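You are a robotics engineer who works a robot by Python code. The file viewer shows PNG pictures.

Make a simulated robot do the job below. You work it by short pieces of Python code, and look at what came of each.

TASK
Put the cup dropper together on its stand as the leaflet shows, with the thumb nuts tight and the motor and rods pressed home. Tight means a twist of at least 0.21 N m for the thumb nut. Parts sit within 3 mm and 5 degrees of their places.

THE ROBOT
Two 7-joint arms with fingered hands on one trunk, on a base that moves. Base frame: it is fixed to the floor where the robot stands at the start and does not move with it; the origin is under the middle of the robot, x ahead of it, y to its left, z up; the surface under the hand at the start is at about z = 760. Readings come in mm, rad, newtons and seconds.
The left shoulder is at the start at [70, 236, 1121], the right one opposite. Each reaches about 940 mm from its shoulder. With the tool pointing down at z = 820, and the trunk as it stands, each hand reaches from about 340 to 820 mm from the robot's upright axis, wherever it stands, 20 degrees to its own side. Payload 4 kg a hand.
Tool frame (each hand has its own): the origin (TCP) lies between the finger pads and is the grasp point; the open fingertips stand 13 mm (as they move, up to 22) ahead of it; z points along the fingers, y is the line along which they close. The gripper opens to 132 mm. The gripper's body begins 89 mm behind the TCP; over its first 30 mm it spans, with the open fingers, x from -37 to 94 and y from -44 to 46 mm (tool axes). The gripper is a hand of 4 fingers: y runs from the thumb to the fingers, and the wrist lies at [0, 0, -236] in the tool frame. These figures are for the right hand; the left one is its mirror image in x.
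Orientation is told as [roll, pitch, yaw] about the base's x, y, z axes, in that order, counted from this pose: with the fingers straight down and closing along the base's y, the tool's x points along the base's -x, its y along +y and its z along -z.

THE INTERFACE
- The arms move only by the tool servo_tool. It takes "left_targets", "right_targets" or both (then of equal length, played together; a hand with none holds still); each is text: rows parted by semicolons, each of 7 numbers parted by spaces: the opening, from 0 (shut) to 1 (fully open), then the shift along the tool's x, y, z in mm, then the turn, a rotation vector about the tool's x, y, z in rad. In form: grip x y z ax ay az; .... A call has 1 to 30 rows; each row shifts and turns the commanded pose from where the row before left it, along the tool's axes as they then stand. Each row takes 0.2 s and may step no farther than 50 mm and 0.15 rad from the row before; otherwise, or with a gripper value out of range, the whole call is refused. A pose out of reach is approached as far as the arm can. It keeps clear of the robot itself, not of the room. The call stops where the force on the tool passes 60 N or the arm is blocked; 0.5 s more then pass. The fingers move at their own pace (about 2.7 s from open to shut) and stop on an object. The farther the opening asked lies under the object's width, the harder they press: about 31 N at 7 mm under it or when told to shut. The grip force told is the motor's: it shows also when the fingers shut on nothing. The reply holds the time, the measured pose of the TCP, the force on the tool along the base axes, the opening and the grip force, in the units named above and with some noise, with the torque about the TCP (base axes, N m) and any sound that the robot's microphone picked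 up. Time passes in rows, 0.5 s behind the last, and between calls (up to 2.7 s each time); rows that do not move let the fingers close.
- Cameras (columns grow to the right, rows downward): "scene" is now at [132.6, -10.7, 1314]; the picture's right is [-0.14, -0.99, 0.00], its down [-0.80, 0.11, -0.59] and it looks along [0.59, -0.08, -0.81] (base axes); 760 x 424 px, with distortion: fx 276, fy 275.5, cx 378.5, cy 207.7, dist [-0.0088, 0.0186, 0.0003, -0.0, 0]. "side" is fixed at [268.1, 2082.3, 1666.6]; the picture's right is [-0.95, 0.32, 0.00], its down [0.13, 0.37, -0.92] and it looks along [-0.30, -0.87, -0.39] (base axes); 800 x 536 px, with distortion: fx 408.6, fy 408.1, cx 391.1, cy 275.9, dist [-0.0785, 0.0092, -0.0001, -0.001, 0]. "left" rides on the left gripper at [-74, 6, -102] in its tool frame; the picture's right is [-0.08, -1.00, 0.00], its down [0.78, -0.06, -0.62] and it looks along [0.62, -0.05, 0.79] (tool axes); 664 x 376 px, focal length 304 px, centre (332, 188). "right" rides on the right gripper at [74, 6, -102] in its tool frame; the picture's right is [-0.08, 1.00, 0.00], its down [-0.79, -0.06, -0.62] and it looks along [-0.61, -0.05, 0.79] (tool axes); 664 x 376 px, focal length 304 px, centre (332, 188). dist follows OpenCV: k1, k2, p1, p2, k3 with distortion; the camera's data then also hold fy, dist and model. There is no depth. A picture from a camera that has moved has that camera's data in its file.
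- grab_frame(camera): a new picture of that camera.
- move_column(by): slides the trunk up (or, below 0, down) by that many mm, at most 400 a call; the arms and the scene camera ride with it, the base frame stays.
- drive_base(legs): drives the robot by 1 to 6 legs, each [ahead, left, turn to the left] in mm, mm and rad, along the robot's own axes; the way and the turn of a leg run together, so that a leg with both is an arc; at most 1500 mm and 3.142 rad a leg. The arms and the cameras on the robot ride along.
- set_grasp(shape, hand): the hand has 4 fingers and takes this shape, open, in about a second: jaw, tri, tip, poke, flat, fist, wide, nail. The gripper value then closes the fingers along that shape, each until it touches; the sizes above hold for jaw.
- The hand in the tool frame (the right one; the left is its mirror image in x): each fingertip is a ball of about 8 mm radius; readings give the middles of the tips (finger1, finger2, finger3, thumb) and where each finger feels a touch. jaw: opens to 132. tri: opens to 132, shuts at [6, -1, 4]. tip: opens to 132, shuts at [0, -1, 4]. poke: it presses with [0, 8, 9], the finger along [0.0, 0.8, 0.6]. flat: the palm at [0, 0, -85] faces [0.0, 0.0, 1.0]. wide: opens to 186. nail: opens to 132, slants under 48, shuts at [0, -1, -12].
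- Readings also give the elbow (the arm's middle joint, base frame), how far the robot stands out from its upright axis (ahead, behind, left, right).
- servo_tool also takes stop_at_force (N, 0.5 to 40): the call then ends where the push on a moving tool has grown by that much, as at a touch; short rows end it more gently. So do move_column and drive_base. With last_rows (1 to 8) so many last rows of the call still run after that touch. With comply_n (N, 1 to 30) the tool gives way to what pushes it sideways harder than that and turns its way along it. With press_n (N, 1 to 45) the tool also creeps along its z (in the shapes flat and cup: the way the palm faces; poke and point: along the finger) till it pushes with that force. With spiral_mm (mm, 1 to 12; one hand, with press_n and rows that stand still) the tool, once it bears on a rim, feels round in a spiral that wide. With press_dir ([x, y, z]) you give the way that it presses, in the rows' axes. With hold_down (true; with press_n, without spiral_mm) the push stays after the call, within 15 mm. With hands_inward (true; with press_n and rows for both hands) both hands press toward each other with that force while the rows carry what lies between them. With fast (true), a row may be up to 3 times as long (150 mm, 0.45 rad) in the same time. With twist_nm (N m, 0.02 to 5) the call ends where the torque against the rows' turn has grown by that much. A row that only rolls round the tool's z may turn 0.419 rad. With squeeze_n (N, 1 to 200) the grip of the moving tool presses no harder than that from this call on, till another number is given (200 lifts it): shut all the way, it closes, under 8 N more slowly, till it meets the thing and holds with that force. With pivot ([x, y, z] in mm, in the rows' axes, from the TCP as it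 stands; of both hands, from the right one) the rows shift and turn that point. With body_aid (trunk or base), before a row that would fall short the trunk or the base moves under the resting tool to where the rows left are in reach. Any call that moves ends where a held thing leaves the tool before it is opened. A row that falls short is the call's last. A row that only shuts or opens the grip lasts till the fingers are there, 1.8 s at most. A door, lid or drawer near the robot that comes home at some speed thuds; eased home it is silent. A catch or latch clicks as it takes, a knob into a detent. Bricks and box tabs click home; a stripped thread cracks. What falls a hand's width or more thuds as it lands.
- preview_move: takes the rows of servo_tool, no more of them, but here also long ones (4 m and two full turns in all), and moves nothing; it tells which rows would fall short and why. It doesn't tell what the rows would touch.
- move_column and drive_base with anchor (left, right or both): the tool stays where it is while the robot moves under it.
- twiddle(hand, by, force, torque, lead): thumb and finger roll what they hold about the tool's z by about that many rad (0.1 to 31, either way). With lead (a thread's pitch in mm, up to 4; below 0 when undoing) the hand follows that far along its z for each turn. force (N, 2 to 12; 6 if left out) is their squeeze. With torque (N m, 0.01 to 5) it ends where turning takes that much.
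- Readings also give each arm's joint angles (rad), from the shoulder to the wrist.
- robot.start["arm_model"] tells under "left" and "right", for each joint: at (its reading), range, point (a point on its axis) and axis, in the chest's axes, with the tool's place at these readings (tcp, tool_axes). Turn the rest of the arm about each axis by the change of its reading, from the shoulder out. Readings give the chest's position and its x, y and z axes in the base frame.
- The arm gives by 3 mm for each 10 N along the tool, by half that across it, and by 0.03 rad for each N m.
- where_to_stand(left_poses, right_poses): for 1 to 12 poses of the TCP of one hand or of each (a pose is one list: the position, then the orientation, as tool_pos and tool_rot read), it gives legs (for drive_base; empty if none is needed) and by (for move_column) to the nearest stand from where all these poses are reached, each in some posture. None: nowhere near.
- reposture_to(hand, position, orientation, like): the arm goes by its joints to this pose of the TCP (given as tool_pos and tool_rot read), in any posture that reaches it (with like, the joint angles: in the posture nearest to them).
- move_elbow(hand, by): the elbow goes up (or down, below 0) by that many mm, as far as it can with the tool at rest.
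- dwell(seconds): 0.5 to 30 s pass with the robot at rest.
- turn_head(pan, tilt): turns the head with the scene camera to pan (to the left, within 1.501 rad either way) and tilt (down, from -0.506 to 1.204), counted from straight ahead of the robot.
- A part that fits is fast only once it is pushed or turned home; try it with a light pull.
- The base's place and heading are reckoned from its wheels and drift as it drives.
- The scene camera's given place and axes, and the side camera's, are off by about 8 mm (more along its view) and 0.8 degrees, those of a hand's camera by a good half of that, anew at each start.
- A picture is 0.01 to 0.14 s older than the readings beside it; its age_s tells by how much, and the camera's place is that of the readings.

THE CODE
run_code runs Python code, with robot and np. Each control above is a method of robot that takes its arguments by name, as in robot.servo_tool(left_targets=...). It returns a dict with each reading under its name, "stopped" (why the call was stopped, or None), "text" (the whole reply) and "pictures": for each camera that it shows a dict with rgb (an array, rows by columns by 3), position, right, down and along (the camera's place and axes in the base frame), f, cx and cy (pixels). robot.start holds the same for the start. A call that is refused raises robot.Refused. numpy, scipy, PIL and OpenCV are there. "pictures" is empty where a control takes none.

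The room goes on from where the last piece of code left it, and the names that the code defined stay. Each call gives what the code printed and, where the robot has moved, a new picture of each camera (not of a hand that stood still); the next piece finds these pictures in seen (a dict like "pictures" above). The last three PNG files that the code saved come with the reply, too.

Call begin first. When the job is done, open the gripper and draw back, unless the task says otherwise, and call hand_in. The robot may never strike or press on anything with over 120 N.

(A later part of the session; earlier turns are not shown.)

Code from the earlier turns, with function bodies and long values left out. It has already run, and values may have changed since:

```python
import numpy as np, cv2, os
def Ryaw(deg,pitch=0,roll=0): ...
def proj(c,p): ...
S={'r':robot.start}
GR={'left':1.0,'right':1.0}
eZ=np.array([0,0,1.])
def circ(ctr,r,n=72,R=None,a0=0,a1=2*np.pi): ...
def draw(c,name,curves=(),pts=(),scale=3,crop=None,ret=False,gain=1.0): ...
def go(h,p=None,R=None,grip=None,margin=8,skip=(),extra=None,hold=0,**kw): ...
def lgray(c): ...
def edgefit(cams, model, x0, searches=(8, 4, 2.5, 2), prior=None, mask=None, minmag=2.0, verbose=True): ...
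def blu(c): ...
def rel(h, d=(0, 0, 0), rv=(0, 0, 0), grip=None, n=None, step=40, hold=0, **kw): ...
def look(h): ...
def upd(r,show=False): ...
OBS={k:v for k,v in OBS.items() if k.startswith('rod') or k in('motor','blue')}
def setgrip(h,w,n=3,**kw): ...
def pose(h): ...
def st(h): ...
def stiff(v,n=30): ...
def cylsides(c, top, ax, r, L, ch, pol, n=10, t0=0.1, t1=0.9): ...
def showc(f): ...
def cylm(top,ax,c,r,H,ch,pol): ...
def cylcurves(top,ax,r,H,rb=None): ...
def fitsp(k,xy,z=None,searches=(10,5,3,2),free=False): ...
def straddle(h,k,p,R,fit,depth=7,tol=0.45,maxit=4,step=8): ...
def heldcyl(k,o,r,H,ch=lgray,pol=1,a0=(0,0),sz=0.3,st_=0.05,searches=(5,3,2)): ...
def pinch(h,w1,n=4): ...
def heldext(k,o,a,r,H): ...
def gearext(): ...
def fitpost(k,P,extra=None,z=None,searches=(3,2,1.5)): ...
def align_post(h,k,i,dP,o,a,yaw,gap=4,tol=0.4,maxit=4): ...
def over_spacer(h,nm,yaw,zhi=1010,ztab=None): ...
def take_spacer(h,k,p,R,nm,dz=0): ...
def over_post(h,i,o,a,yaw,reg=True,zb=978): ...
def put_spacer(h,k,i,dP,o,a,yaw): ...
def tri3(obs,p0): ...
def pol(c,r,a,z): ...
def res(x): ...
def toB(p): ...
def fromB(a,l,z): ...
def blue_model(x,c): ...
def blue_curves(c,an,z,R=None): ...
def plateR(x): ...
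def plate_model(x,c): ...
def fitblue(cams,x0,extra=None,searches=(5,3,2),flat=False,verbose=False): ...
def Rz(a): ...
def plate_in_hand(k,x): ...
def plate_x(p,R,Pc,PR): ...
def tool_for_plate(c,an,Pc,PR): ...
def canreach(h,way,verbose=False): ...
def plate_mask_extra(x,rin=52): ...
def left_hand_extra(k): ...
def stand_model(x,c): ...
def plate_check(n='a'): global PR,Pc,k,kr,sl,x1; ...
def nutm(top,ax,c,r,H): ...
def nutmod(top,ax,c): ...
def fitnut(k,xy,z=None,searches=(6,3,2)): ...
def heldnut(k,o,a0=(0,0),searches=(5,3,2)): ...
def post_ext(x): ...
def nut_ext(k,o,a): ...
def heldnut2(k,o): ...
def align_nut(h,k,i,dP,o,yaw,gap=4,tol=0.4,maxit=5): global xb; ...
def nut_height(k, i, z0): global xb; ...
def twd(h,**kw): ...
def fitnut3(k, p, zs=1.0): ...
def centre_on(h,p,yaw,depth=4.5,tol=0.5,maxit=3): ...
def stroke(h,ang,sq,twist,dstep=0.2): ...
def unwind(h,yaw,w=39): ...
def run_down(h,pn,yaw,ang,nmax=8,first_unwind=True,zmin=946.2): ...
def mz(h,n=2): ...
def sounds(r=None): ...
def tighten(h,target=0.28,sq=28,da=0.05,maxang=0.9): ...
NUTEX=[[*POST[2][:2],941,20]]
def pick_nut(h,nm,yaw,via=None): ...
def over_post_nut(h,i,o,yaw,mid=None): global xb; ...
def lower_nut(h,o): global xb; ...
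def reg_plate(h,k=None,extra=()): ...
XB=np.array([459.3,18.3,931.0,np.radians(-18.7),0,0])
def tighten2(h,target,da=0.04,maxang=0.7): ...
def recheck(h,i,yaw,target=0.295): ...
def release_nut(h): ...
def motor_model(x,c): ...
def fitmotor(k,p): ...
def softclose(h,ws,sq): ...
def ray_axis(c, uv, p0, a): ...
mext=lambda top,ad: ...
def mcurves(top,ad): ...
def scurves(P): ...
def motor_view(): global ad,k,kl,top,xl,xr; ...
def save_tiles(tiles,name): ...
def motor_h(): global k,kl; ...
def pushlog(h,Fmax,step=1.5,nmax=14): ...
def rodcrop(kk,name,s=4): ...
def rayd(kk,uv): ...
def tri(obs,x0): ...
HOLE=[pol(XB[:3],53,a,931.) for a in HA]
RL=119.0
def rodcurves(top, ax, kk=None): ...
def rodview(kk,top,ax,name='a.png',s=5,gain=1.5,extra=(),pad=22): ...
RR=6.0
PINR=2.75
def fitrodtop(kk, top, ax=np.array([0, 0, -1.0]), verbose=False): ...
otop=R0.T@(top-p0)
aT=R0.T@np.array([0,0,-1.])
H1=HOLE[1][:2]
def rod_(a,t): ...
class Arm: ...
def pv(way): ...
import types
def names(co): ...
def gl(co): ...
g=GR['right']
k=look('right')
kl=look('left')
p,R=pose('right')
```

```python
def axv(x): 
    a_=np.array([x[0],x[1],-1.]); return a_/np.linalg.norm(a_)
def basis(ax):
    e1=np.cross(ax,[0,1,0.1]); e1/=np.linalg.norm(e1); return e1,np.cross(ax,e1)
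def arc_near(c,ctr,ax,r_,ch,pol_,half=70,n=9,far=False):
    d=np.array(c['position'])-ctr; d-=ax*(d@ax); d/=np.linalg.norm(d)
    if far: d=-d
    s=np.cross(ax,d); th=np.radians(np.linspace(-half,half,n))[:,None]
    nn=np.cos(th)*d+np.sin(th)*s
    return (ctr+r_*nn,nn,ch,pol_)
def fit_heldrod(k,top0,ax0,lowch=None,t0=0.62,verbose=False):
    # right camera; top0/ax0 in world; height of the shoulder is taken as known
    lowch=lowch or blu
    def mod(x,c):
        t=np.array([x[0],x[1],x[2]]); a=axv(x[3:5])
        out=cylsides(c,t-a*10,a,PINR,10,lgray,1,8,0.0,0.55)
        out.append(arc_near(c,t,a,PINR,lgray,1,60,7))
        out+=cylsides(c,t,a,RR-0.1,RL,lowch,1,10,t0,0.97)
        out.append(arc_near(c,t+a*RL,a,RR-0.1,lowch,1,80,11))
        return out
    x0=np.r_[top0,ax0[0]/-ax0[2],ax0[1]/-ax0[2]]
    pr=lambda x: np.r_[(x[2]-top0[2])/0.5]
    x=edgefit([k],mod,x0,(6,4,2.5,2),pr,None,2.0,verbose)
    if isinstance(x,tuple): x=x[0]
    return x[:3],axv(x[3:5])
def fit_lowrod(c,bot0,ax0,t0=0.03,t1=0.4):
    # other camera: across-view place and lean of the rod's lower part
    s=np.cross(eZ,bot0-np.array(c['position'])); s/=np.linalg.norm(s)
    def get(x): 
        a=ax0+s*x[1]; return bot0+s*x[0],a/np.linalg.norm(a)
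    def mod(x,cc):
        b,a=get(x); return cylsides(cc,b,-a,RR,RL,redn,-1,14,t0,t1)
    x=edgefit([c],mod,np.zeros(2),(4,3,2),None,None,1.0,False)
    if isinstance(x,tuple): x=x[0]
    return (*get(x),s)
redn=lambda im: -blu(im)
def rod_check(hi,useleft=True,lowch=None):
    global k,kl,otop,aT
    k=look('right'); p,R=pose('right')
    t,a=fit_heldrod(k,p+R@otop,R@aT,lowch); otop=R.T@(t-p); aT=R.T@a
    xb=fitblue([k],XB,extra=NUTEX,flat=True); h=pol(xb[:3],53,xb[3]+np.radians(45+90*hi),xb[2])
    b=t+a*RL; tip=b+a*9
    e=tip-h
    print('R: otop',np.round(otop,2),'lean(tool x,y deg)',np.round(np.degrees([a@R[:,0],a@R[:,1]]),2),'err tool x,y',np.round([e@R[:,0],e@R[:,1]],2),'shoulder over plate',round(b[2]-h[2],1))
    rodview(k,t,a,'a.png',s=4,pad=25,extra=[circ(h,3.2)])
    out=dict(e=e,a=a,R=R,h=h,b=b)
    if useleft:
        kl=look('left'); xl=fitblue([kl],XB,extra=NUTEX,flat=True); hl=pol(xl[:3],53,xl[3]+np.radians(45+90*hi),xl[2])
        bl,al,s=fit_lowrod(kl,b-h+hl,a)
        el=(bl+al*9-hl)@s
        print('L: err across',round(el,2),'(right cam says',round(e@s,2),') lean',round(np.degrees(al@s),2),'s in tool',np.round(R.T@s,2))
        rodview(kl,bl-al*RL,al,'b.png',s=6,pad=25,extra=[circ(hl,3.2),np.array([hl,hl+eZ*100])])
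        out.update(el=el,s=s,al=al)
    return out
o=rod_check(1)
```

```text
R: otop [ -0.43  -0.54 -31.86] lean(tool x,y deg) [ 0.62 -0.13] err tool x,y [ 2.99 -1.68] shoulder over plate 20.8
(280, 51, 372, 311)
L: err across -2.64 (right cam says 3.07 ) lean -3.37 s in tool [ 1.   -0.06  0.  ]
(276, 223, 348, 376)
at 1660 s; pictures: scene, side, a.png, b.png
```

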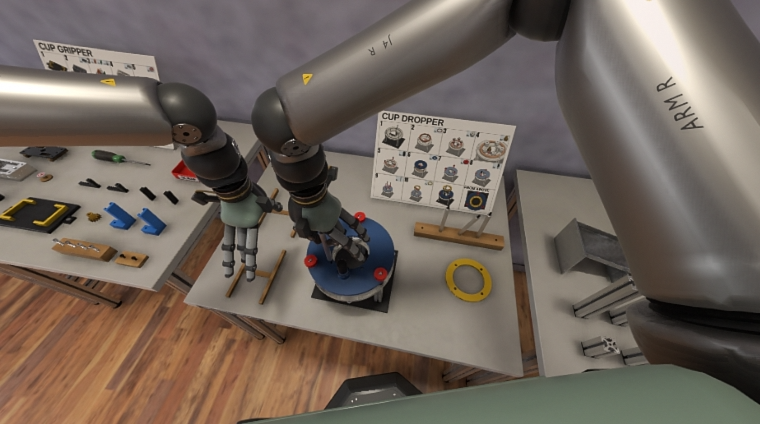

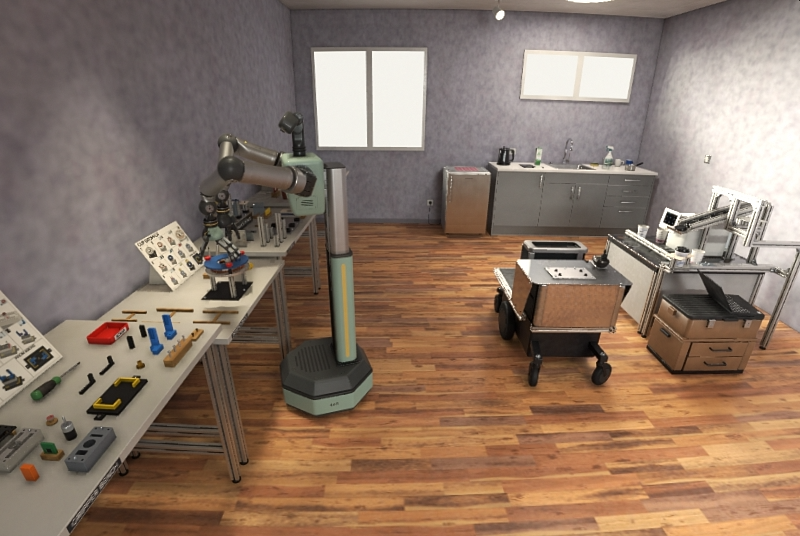

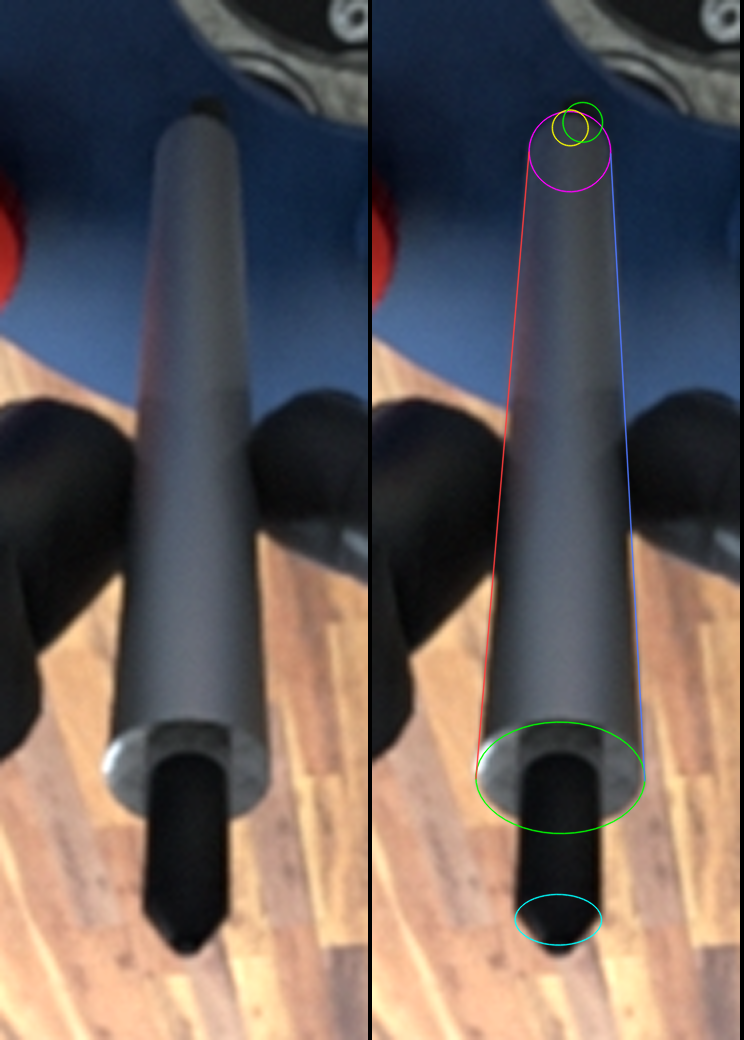

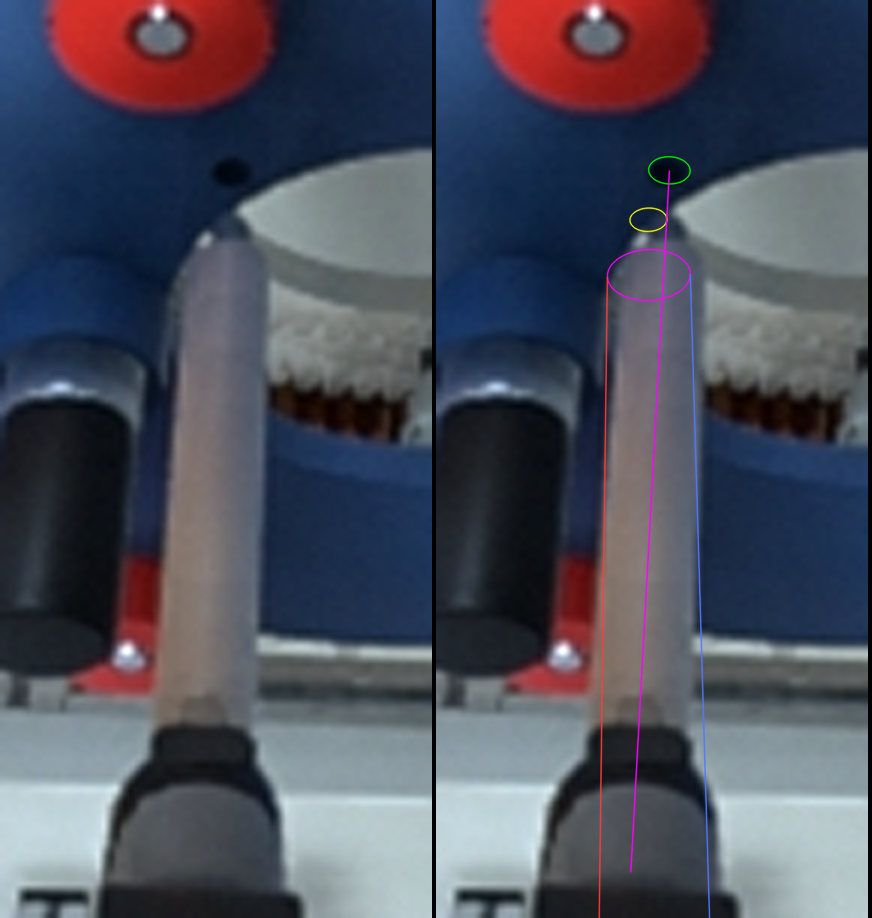

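```python
RL=120.0
def rod_check(hi,useleft=True,lowch=None):
    global k,kl,otop,aT
    k=look('right'); p,R=pose('right')
    t,a=fit_heldrod(k,p+R@otop,R@aT,lowch); otop=R.T@(t-p); aT=R.T@a
    xb=fitblue([k],XB,extra=NUTEX,flat=True); h=pol(xb[:3],53,xb[3]+np.radians(45+90*hi),xb[2])
    b=t+a*RL; tip=b+a*9; e=tip-h
    print('R: otop',np.round(otop,2),'lean(tool x,y deg)',np.round(np.degrees([a@R[:,0],a@R[:,1]]),2),'err tool x,y',np.round([e@R[:,0],e@R[:,1]],2),'shoulder over plate',round(b[2]-h[2],1))
    def ideal(c,h_):
        s=np.cross(eZ,h_-np.array(c['position'])); s/=np.linalg.norm(s)
        return [circ(h_,3.2),np.array([h_,h_+eZ*130]),np.array([h_+RR*s,h_+RR*s+eZ*130]),np.array([h_-RR*s,h_-RR*s+eZ*130])],s
    tiles=[]
    cs,s=ideal(k,h)
    uv=proj(k,h); bx=(int(uv[0])-24,int(uv[1])-18,int(uv[0])+24,int(uv[1])+62)
    tiles+= [draw(k,None,(),(),9,bx,True,2.0),draw(k,None,cs,(),9,bx,True,2.0)]
    if useleft:
        kl=look('left'); xl=fitblue([kl],XB,extra=NUTEX,flat=True); hl=pol(xl[:3],53,xl[3]+np.radians(45+90*hi),xl[2])
        cs,s=ideal(kl,hl); uv=proj(kl,hl); bx=(int(uv[0])-22,int(uv[1])-12,int(uv[0])+18,min(376,int(uv[1])+98))
        print('left picture right in tool',np.round(R.T@np.array(kl['right']),2),'px/mm at hole (zoomed)',round(9*np.linalg.norm(proj(kl,hl+s)-uv),1),'right cam',round(9*np.linalg.norm(proj(k,h+R[:,1])-proj(k,h)),1))
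        tiles+= [draw(kl,None,(),(),9,bx,True,1.6),draw(kl,None,cs,(),9,bx,True,1.6)]
    save_tiles(tiles,'a.png')
    return dict(e=e,a=a,R=R,h=h,b=b)
p,R=pose('right')
rel('right',1.6*R[:,1]+0.3*R[:,0]+np.array([0,0,-6.5]),n=4,stop_at_force=2.5,hold=1)
st('right')
o=rod_check(1)
```

```text
right t 1660.8 pos [ 434.6   63.  1030.1] rot [ -0.1   0.1 160. ] F [-0.5, 0.6, -0.8] M [-0.02, 0.0, -0.02] w 9.6 gf 4.3
R: otop [ -0.7   -0.51 -31.88] lean(tool x,y deg) [ 0.65 -0.06] err tool x,y [3.19 0.17] shoulder over plate 12.7
left picture right in tool [ 0.99 -0.12 -0.  ] px/mm at hole (zoomed) 9.7 right cam 14.2
at 1662 s; pictures: scene, right, side, a.png
```

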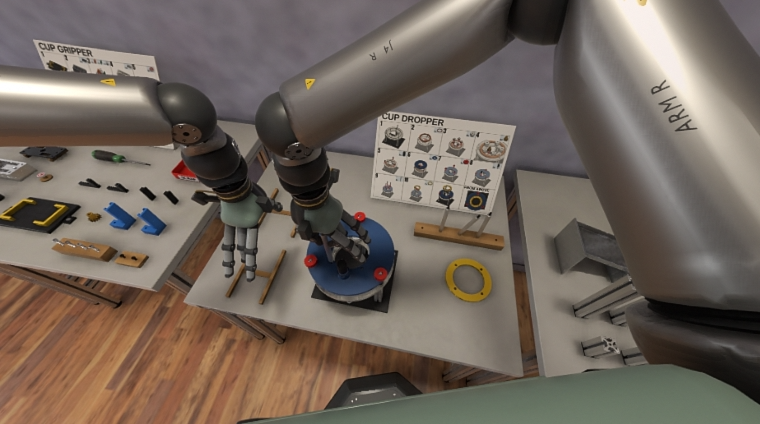

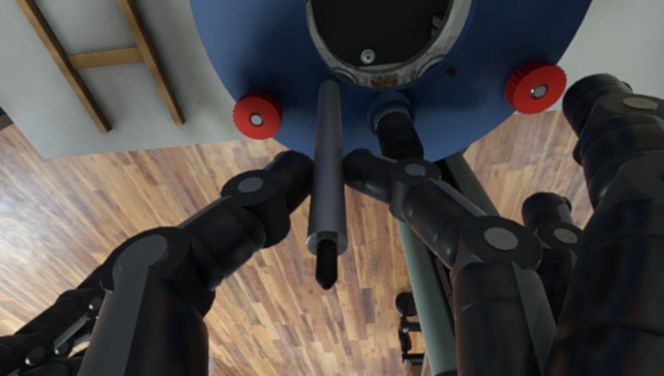

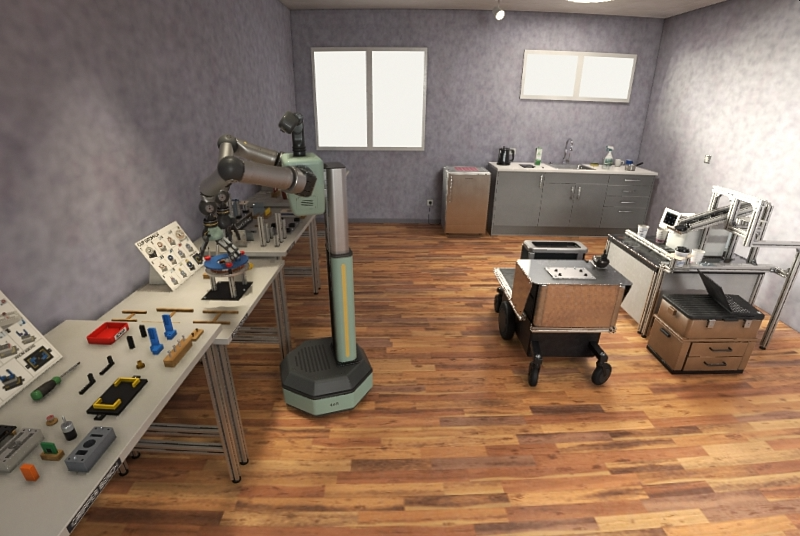

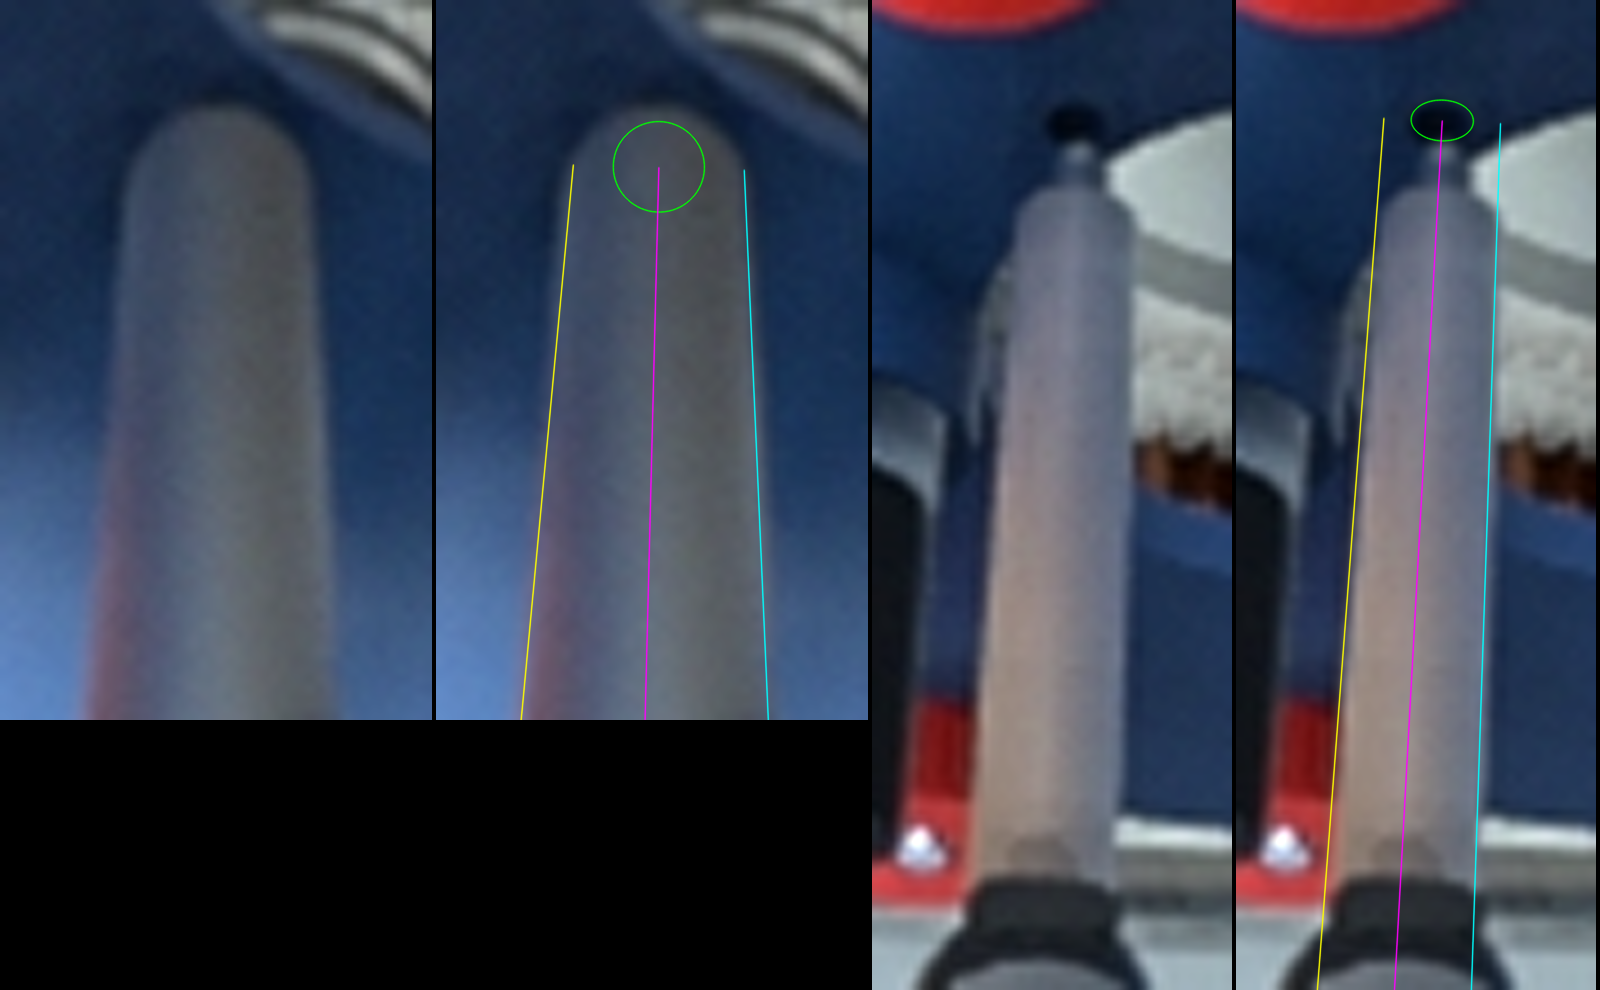

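```python
p,R=pose('right')
r=rel('right',-0.4*R[:,0]+np.array([0,0,-15.]),n=12,stop_at_force=3)
st('right')
o=rod_check(1)
```

```text
STOPPED: stopped in row 10 (right hand): the force on the tool changed by as much as was asked; the commanded pose now 
  > heard: snap
right t 1664.3 pos [ 435.    63.5 1021.6] rot [ -0.1  -0.1 160.1] F [-1.9, 2.2, -0.4] M [-0.01, 0.0, 0.04] w 5.9 gf 9.8
R: otop [  1.51  -1.12 -32.05] lean(tool x,y deg) [-0.29 -0.09] err tool x,y [2.84 0.09] shoulder over plate 4.8
left picture right in tool [ 0.99 -0.11 -0.  ] px/mm at hole (zoomed) 9.7 right cam 14.7
at 1665 s; pictures: scene, right, side, a.png
```

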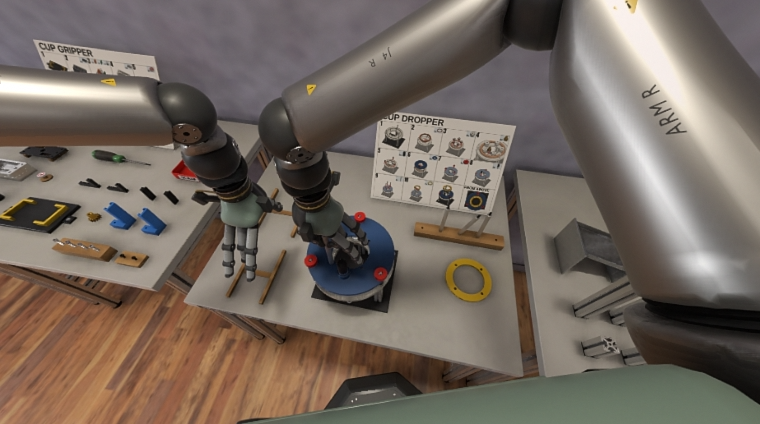

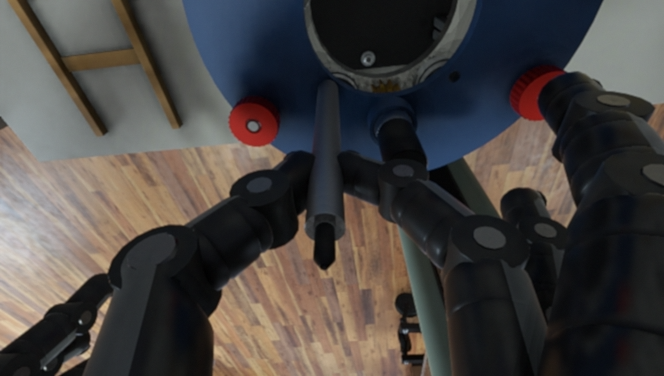

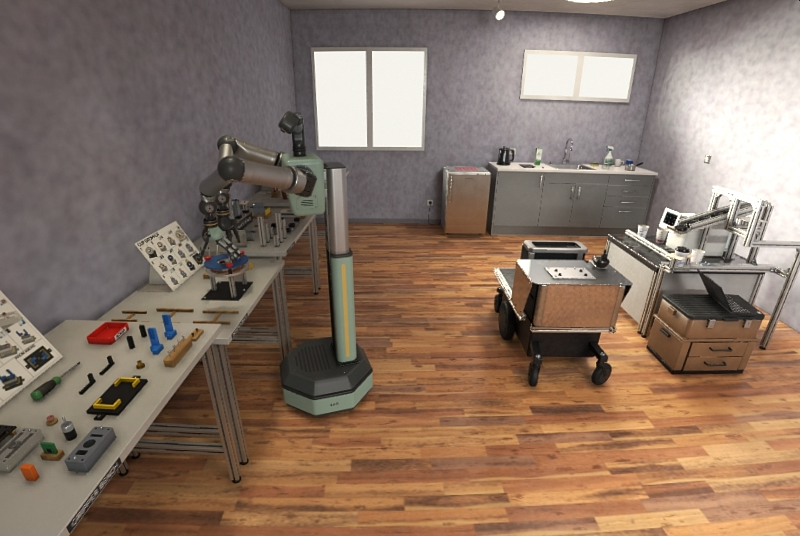

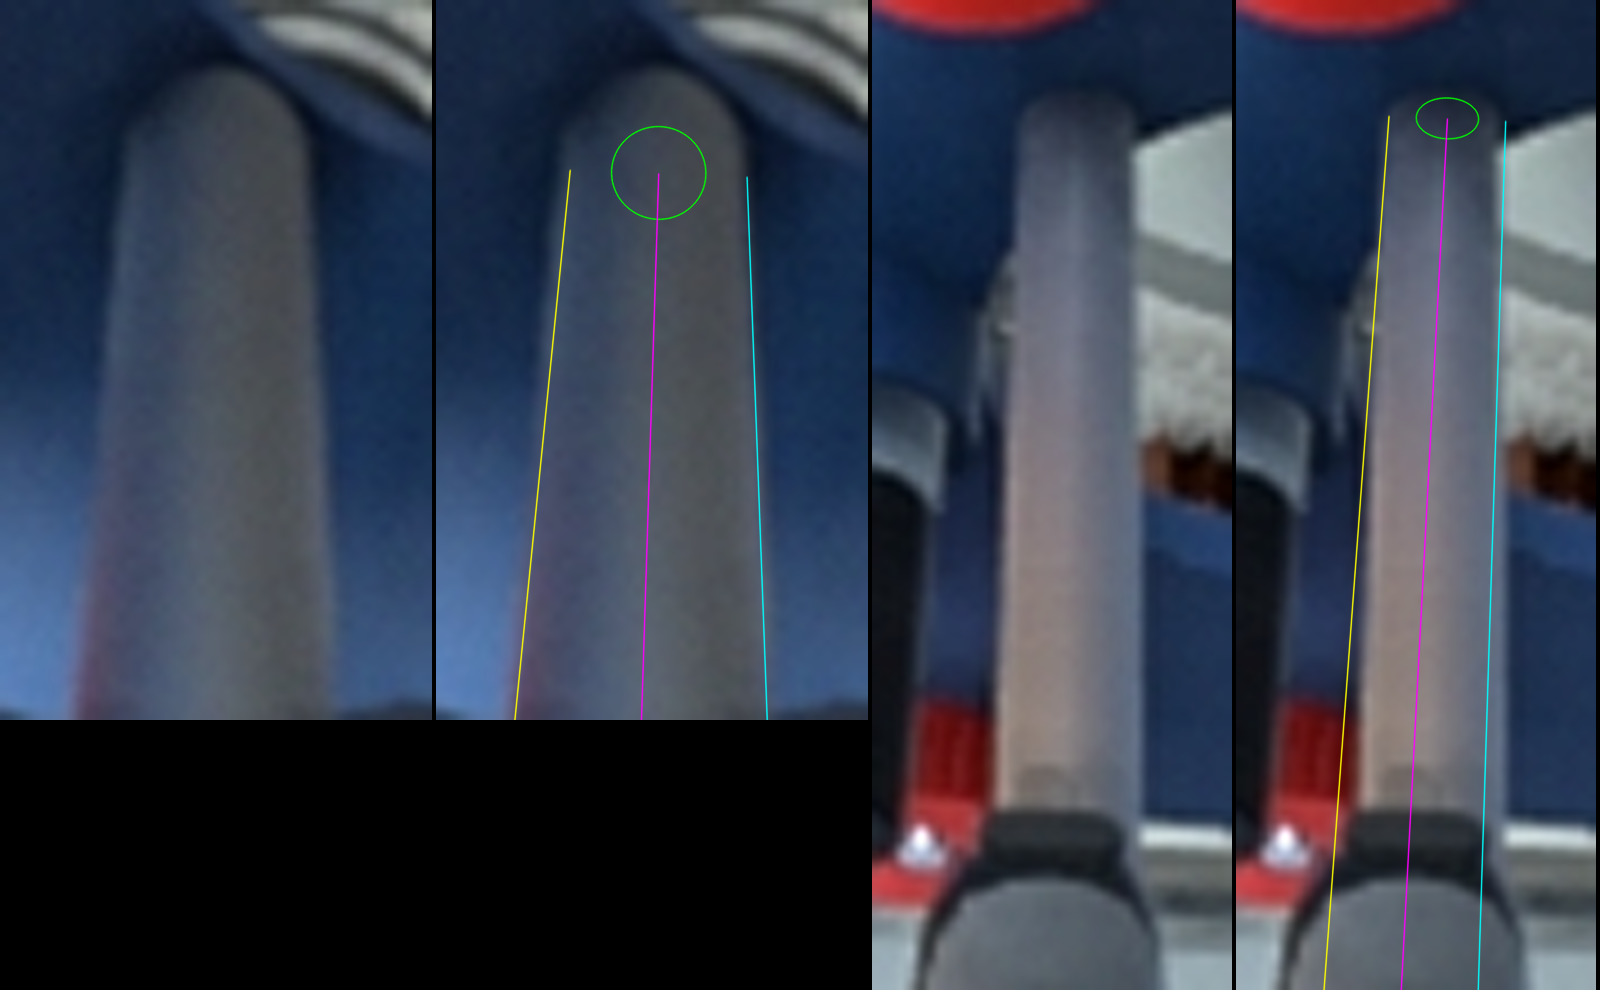

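```python
setgrip('right',30,3)
st('right')
def stand_check(hi,cams=('right','left')):
    global k,kl
    tiles=[]
    for h_ in cams:
        c=look(h_)
        if h_=='right': k=c
        else: kl=c
        xb=fitblue([c],XB,extra=NUTEX,flat=True); h=pol(xb[:3],53,xb[3]+np.radians(45+90*hi),xb[2])
        print(h_,np.round(xb[:4],2),np.round(h,1))
        cs=rodcurves(h+eZ*RL,-eZ,c)
        uv=np.vstack([np.array([proj(c,p) for p in cc]) for cc in cs]); pad=14
        b=(max(0,int(uv[:,0].min()-pad)),max(0,int(uv[:,1].min()-pad)),min(664,int(uv[:,0].max()+pad)),min(376,int(uv[:,1].max()+pad)))
        s=max(3,int(1000/(b[3]-b[1])))
        tiles+=[draw(c,None,(),(),s,b,True,1.7),draw(c,None,cs,(),s,b,True,1.7)]
    save_tiles(tiles,'a.png')
stand_check(1)
```

```text
right t 1667.2 pos [ 436.1   62.3 1024.7] rot [ -0.1   0.1 160. ] F [-0.4, -0.4, 0.3] M [-0.03, 0.0, 0.02] w 29.8 gf 0.2
right [457.71  18.52 930.15  -0.31] [433.4  65.6 930.2]
left [458.55  16.17 930.29  -0.33] [435.3  63.8 930.3]
at 1668 s; pictures: scene, right, side, a.png
```

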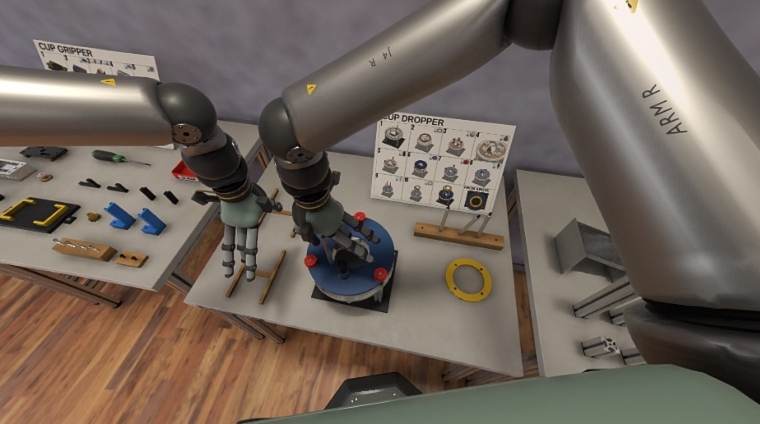

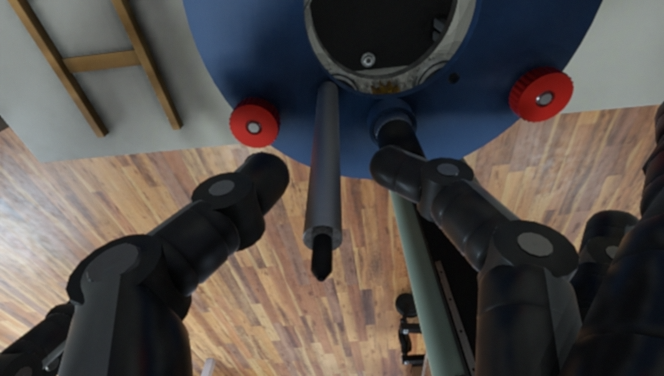

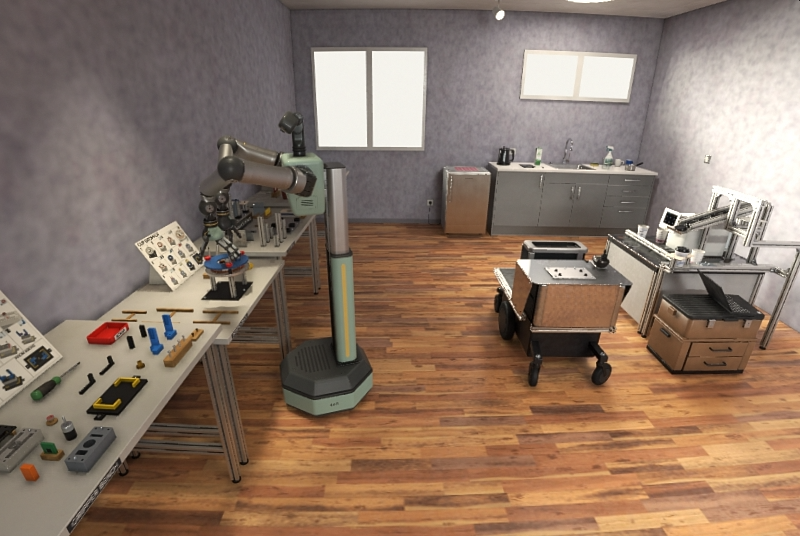

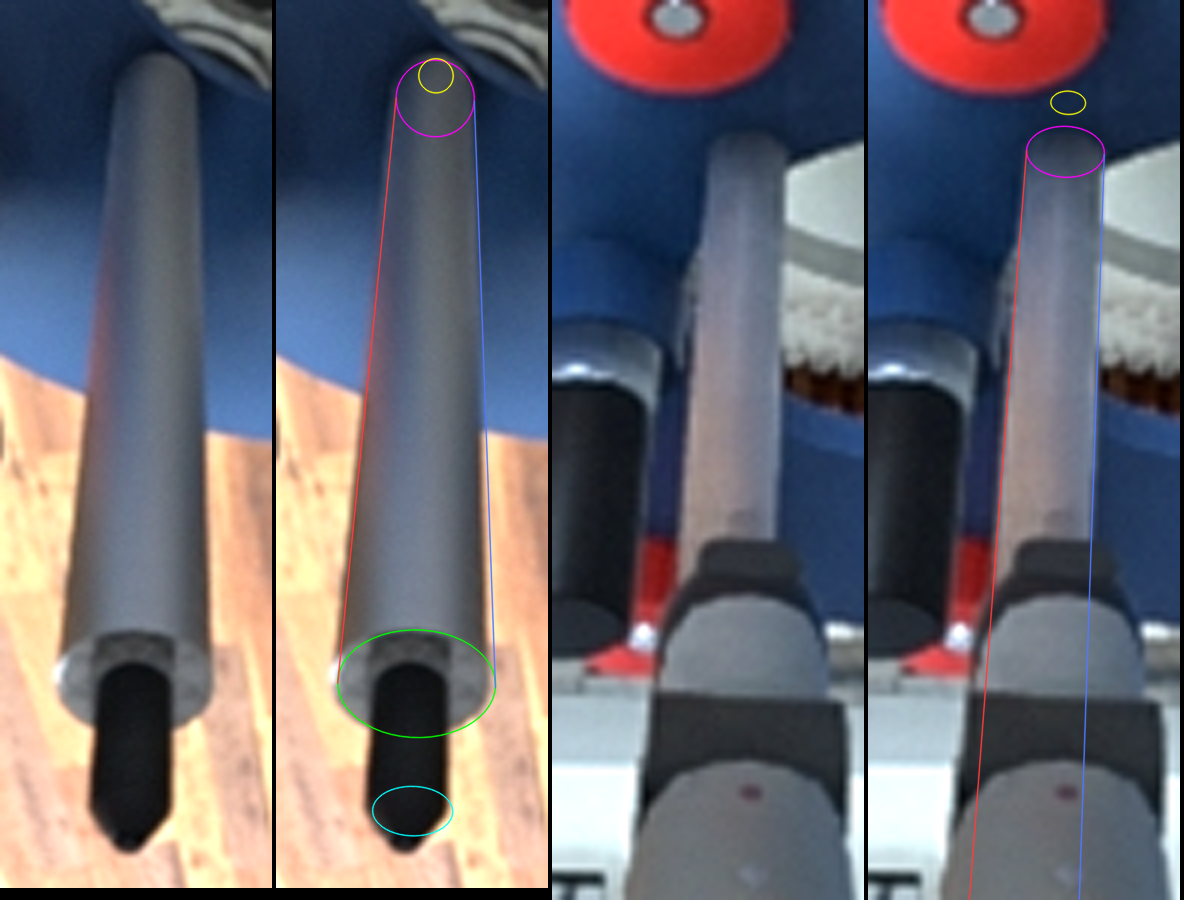

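```python
def pulllog(h,Fmax=3.5,step=0.8,nmax=5):
    for i in range(nmax):
        g=GR[h]
        r=robot.servo_tool(**{h+'_targets':f"{g} 0 0 {-step} 0 0 0; {g} 0 0 0 0 0 0; {g} 0 0 0 0 0 0; {g} 0 0 0 0 0 0"}); upd(r)
        print('pull',np.round(pose(h)[0],1), r[h+'_mean force'], r[h+'_gripper_width'], r[h+'_finger_force'])
        if r[h+'_mean force'][2]<-Fmax: break
def fit_fixedrod(c,top0):
    t,a=fit_heldrod(c,top0,-eZ); return t,a
p,R=pose('right')
t,a=fit_fixedrod(k,np.array([433.6,65.8,1050.2])); print('rod top in tool',R.T@(t-p),a)
rel('right',-1.8*R[:,0]-1.3*R[:,1]+np.array([0,0,-3]),n=3,hold=1)
k=look('right'); p,R=pose('right')
t,a=fit_fixedrod(k,t); print('rod top in tool',R.T@(t-p),a)
st('right')
```

```text
rod top in tool [ -3.83  -2.71 -25.59] [ 0.01 -0.01 -1.  ]
rod top in tool [ -0.62   0.73 -30.75] [ 0.01 -0.01 -1.  ]
right t 1669.6 pos [ 434.5   66.  1019.6] rot [ -0.1   0.1 160. ] F [0.3, -0.8, 0.2] M [0.01, -0.01, 0.0] w 30.0 gf 0.0
at 1670 s; pictures: scene, right, side
```

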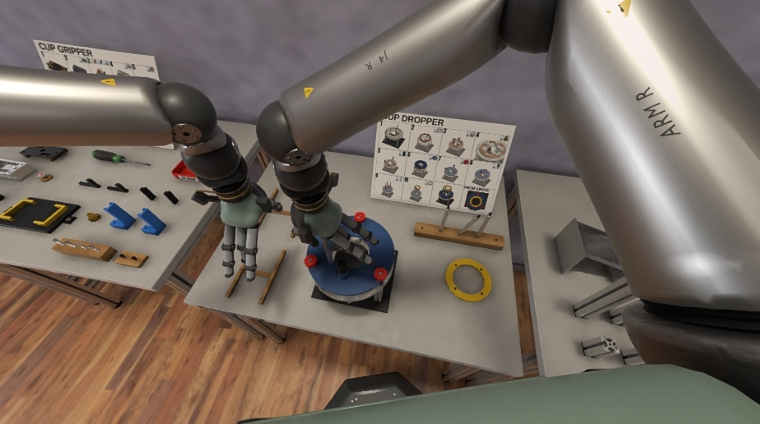

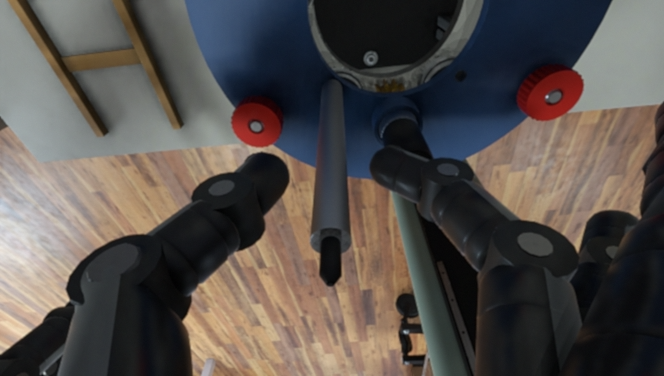

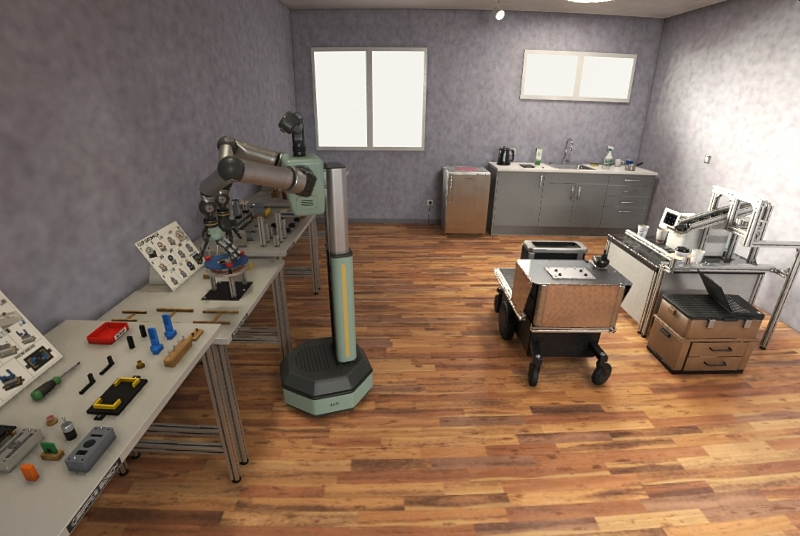

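```python
softclose('right',[20,13,9.5,6],12)
o=pushlog('right',11,1.2,6)
rel('right',np.array([0,0,0.3*o[-1][1]]),n=1)
pulllog('right')
stand_check(1)
```

```text
> heard: pop
right t 1674.7 pos [ 434.6   65.9 1019.6] rot [ -0.1   0.1 160. ] F [0.5, 0.0, 0.5] M [-0.04, 0.01, 0.0] w 8.9 gf 12.0
   touch [None, [-0.3, 6.3, 6.0], None, [-0.1, -5.7, 3.3]]
0 p [ 434.6   66.1 1019.2] F [-0.1 -0.   1.3] M [0.0, 0.0, -0.02] tips [ 0.2 10.8  3.9] [ -0.3 -13.1   3.4] w 8.9
  > heard: snap
1 p [ 434.9   66.6 1020. ] F [-0.  -1.9  4.6] M [-0.04, 0.01, -0.02] tips [ 0.2 10.8  3.9] [  0.4 -12.    2.9] w 8.9
2 p [ 434.9   66.6 1019.8] F [-0.6 -2.   6.9] M [-0.04, 0.0, 0.03] tips [ 0.2 10.8  3.9] [  0.4 -12.    2.9] w 9.0
3 p [ 434.8   66.3 1019.5] F [-0.2 -0.2  8.5] M [-0.04, 0.05, 0.02] tips [ 0.2 10.8  3.9] [  0.4 -12.    2.9] w 9.1
4 p [ 434.1   66.  1018.4] F [-0.7  0.3 10.4] M [-0.05, 0.04, -0.04] tips [ 0.2 10.8  3.9] [  0.4 -12.    2.9] w 9.4
5 p [ 434.2   66.2 1017.9] F [-0.9 -1.1 13.8] M [-0.01, 0.0, 0.01] tips [ 0.2 10.8  3.9] [  0.4 -12.    2.9] w 9.6
pull [ 434.    65.9 1018.9] [0.22, 0.19, 4.75] 9.8 12.4
pull [ 435.4   64.6 1018.2] [1.15, -0.95, 2.71] 9.5 11.6
pull [ 435.4   64.3 1018.6] [0.78, 0.29, 0.05] 9.4 12.8
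pull [ 433.9   64.6 1019.6] [0.09, 0.33, 0.13] 9.1 11.9
pull [ 434.    64.7 1019.9] [0.47, -0.94, -3.15] 9.3 11.8
right [457.52  18.78 929.19  -0.31] [433.1  65.8 929.2]
left [458.6   16.04 930.28  -0.33] [435.3  63.7 930.3]
at 1685 s; pictures: scene, right, side, a.png
```

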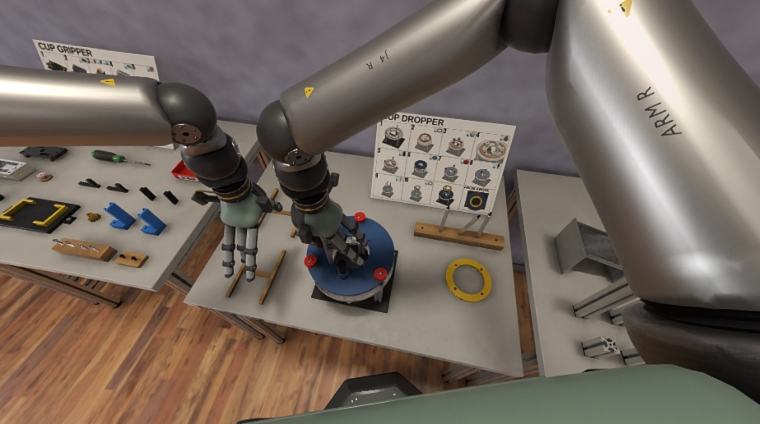

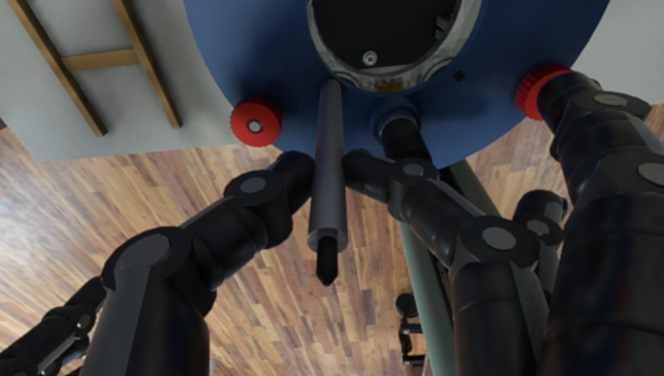

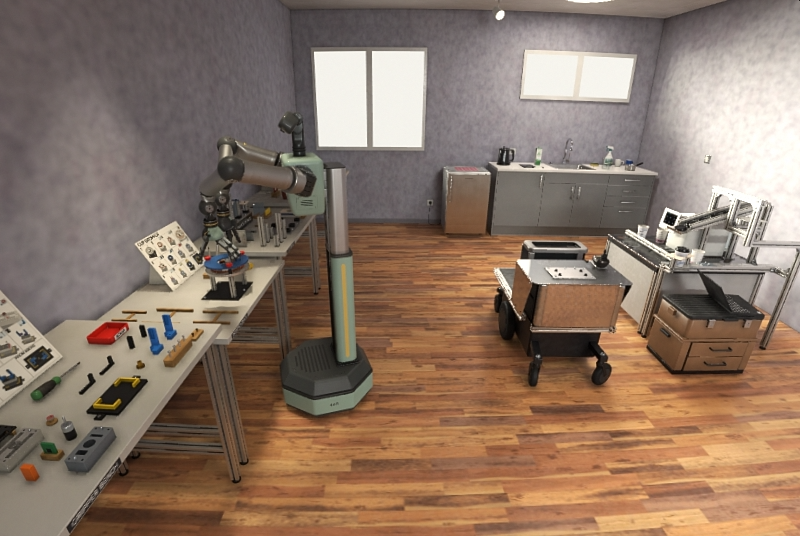

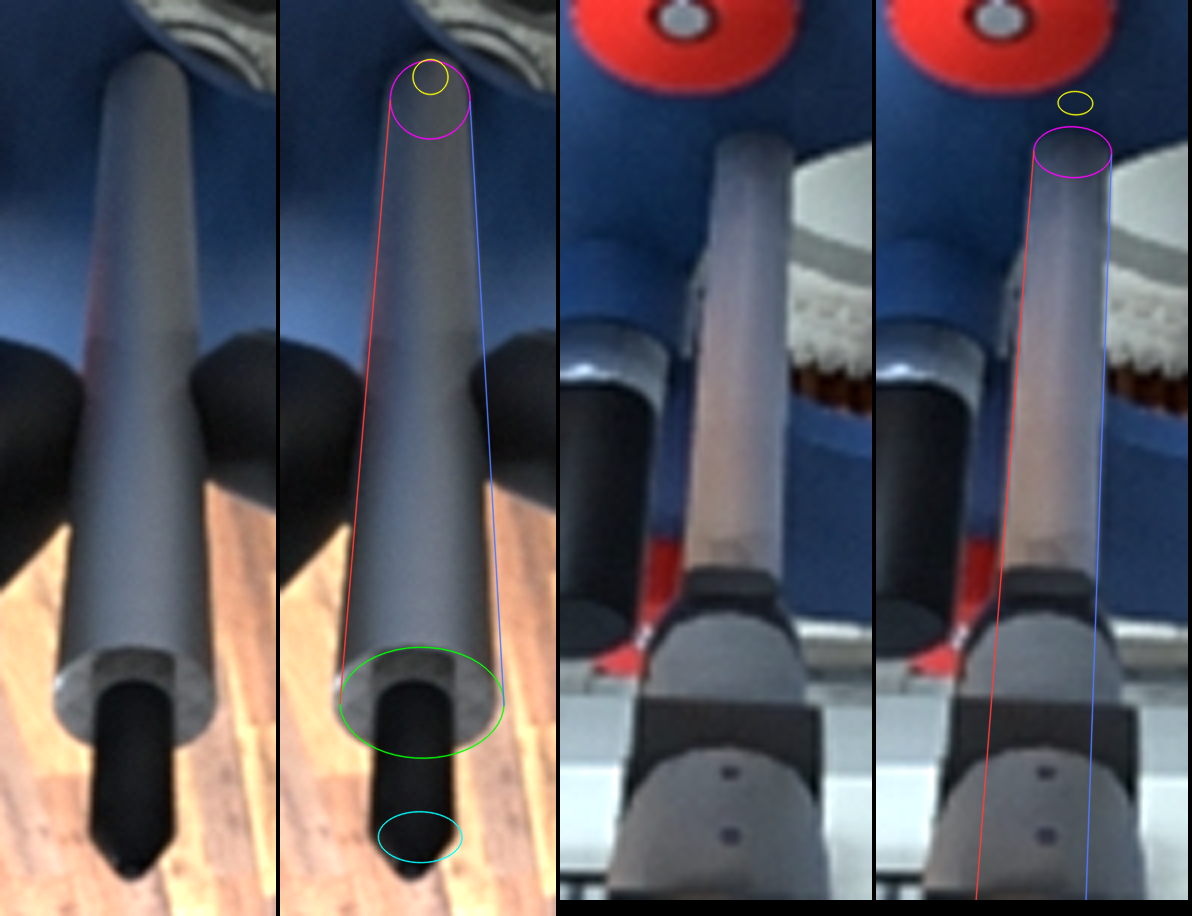

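```python
o=pushlog('right',3,1.0,5)
setgrip('right',34,3)
st('right')
stand_check(1)
OBS['prod1']=(HOLE[1][:2].copy(),7,1066)
rel('right',np.array([0,0,75.]),n=6)
st('right')
```

```text
0 p [ 434.    64.7 1019.7] F [ 1.1 -0.8 -1.5] M [-0.01, 0.0, -0.02] tips [ 0.2 10.8  3.9] [ -0.1 -13.1   3.3] w 9.4
1 p [ 433.7   64.8 1019.3] F [ 2.1 -1.3 -0. ] M [-0.02, -0.02, -0.01] tips [ 0.2 10.8  3.9] [ -0.1 -13.1   3.3] w 9.4
2 p [ 434.1   66.2 1018.2] F [ 1.2 -1.2  2. ] M [-0.02, 0.01, -0.03] tips [ 0.2 10.8  3.9] [ -0.1 -13.1   3.3] w 9.4
3 p [ 434.2   66.3 1017.8] F [ 0.5 -1.   4.3] M [-0.01, 0.03, 0.0] tips [ 0.2 10.8  3.9] [ -0.1 -13.1   3.3] w 9.5
right t 1692.0 pos [ 434.2   65.2 1018.2] rot [ -0.1   0.1 160. ] F [-0.9, 0.6, 0.9] M [0.01, 0.02, 0.0] w 35.5 gf 0.0
right [457.43  18.77 929.76  -0.31] [433.2  65.9 929.8]
left [458.55  16.2  930.24  -0.34] [435.5  63.9 930.2]
right t 1694.7 pos [ 434.    66.7 1091.7] rot [ -0.2   0.1 160. ] F [0.5, 0.4, 0.4] M [0.02, 0.01, -0.01] w 35.5 gf 0.1
at 1695 s; pictures: scene, right, side, a.png
```

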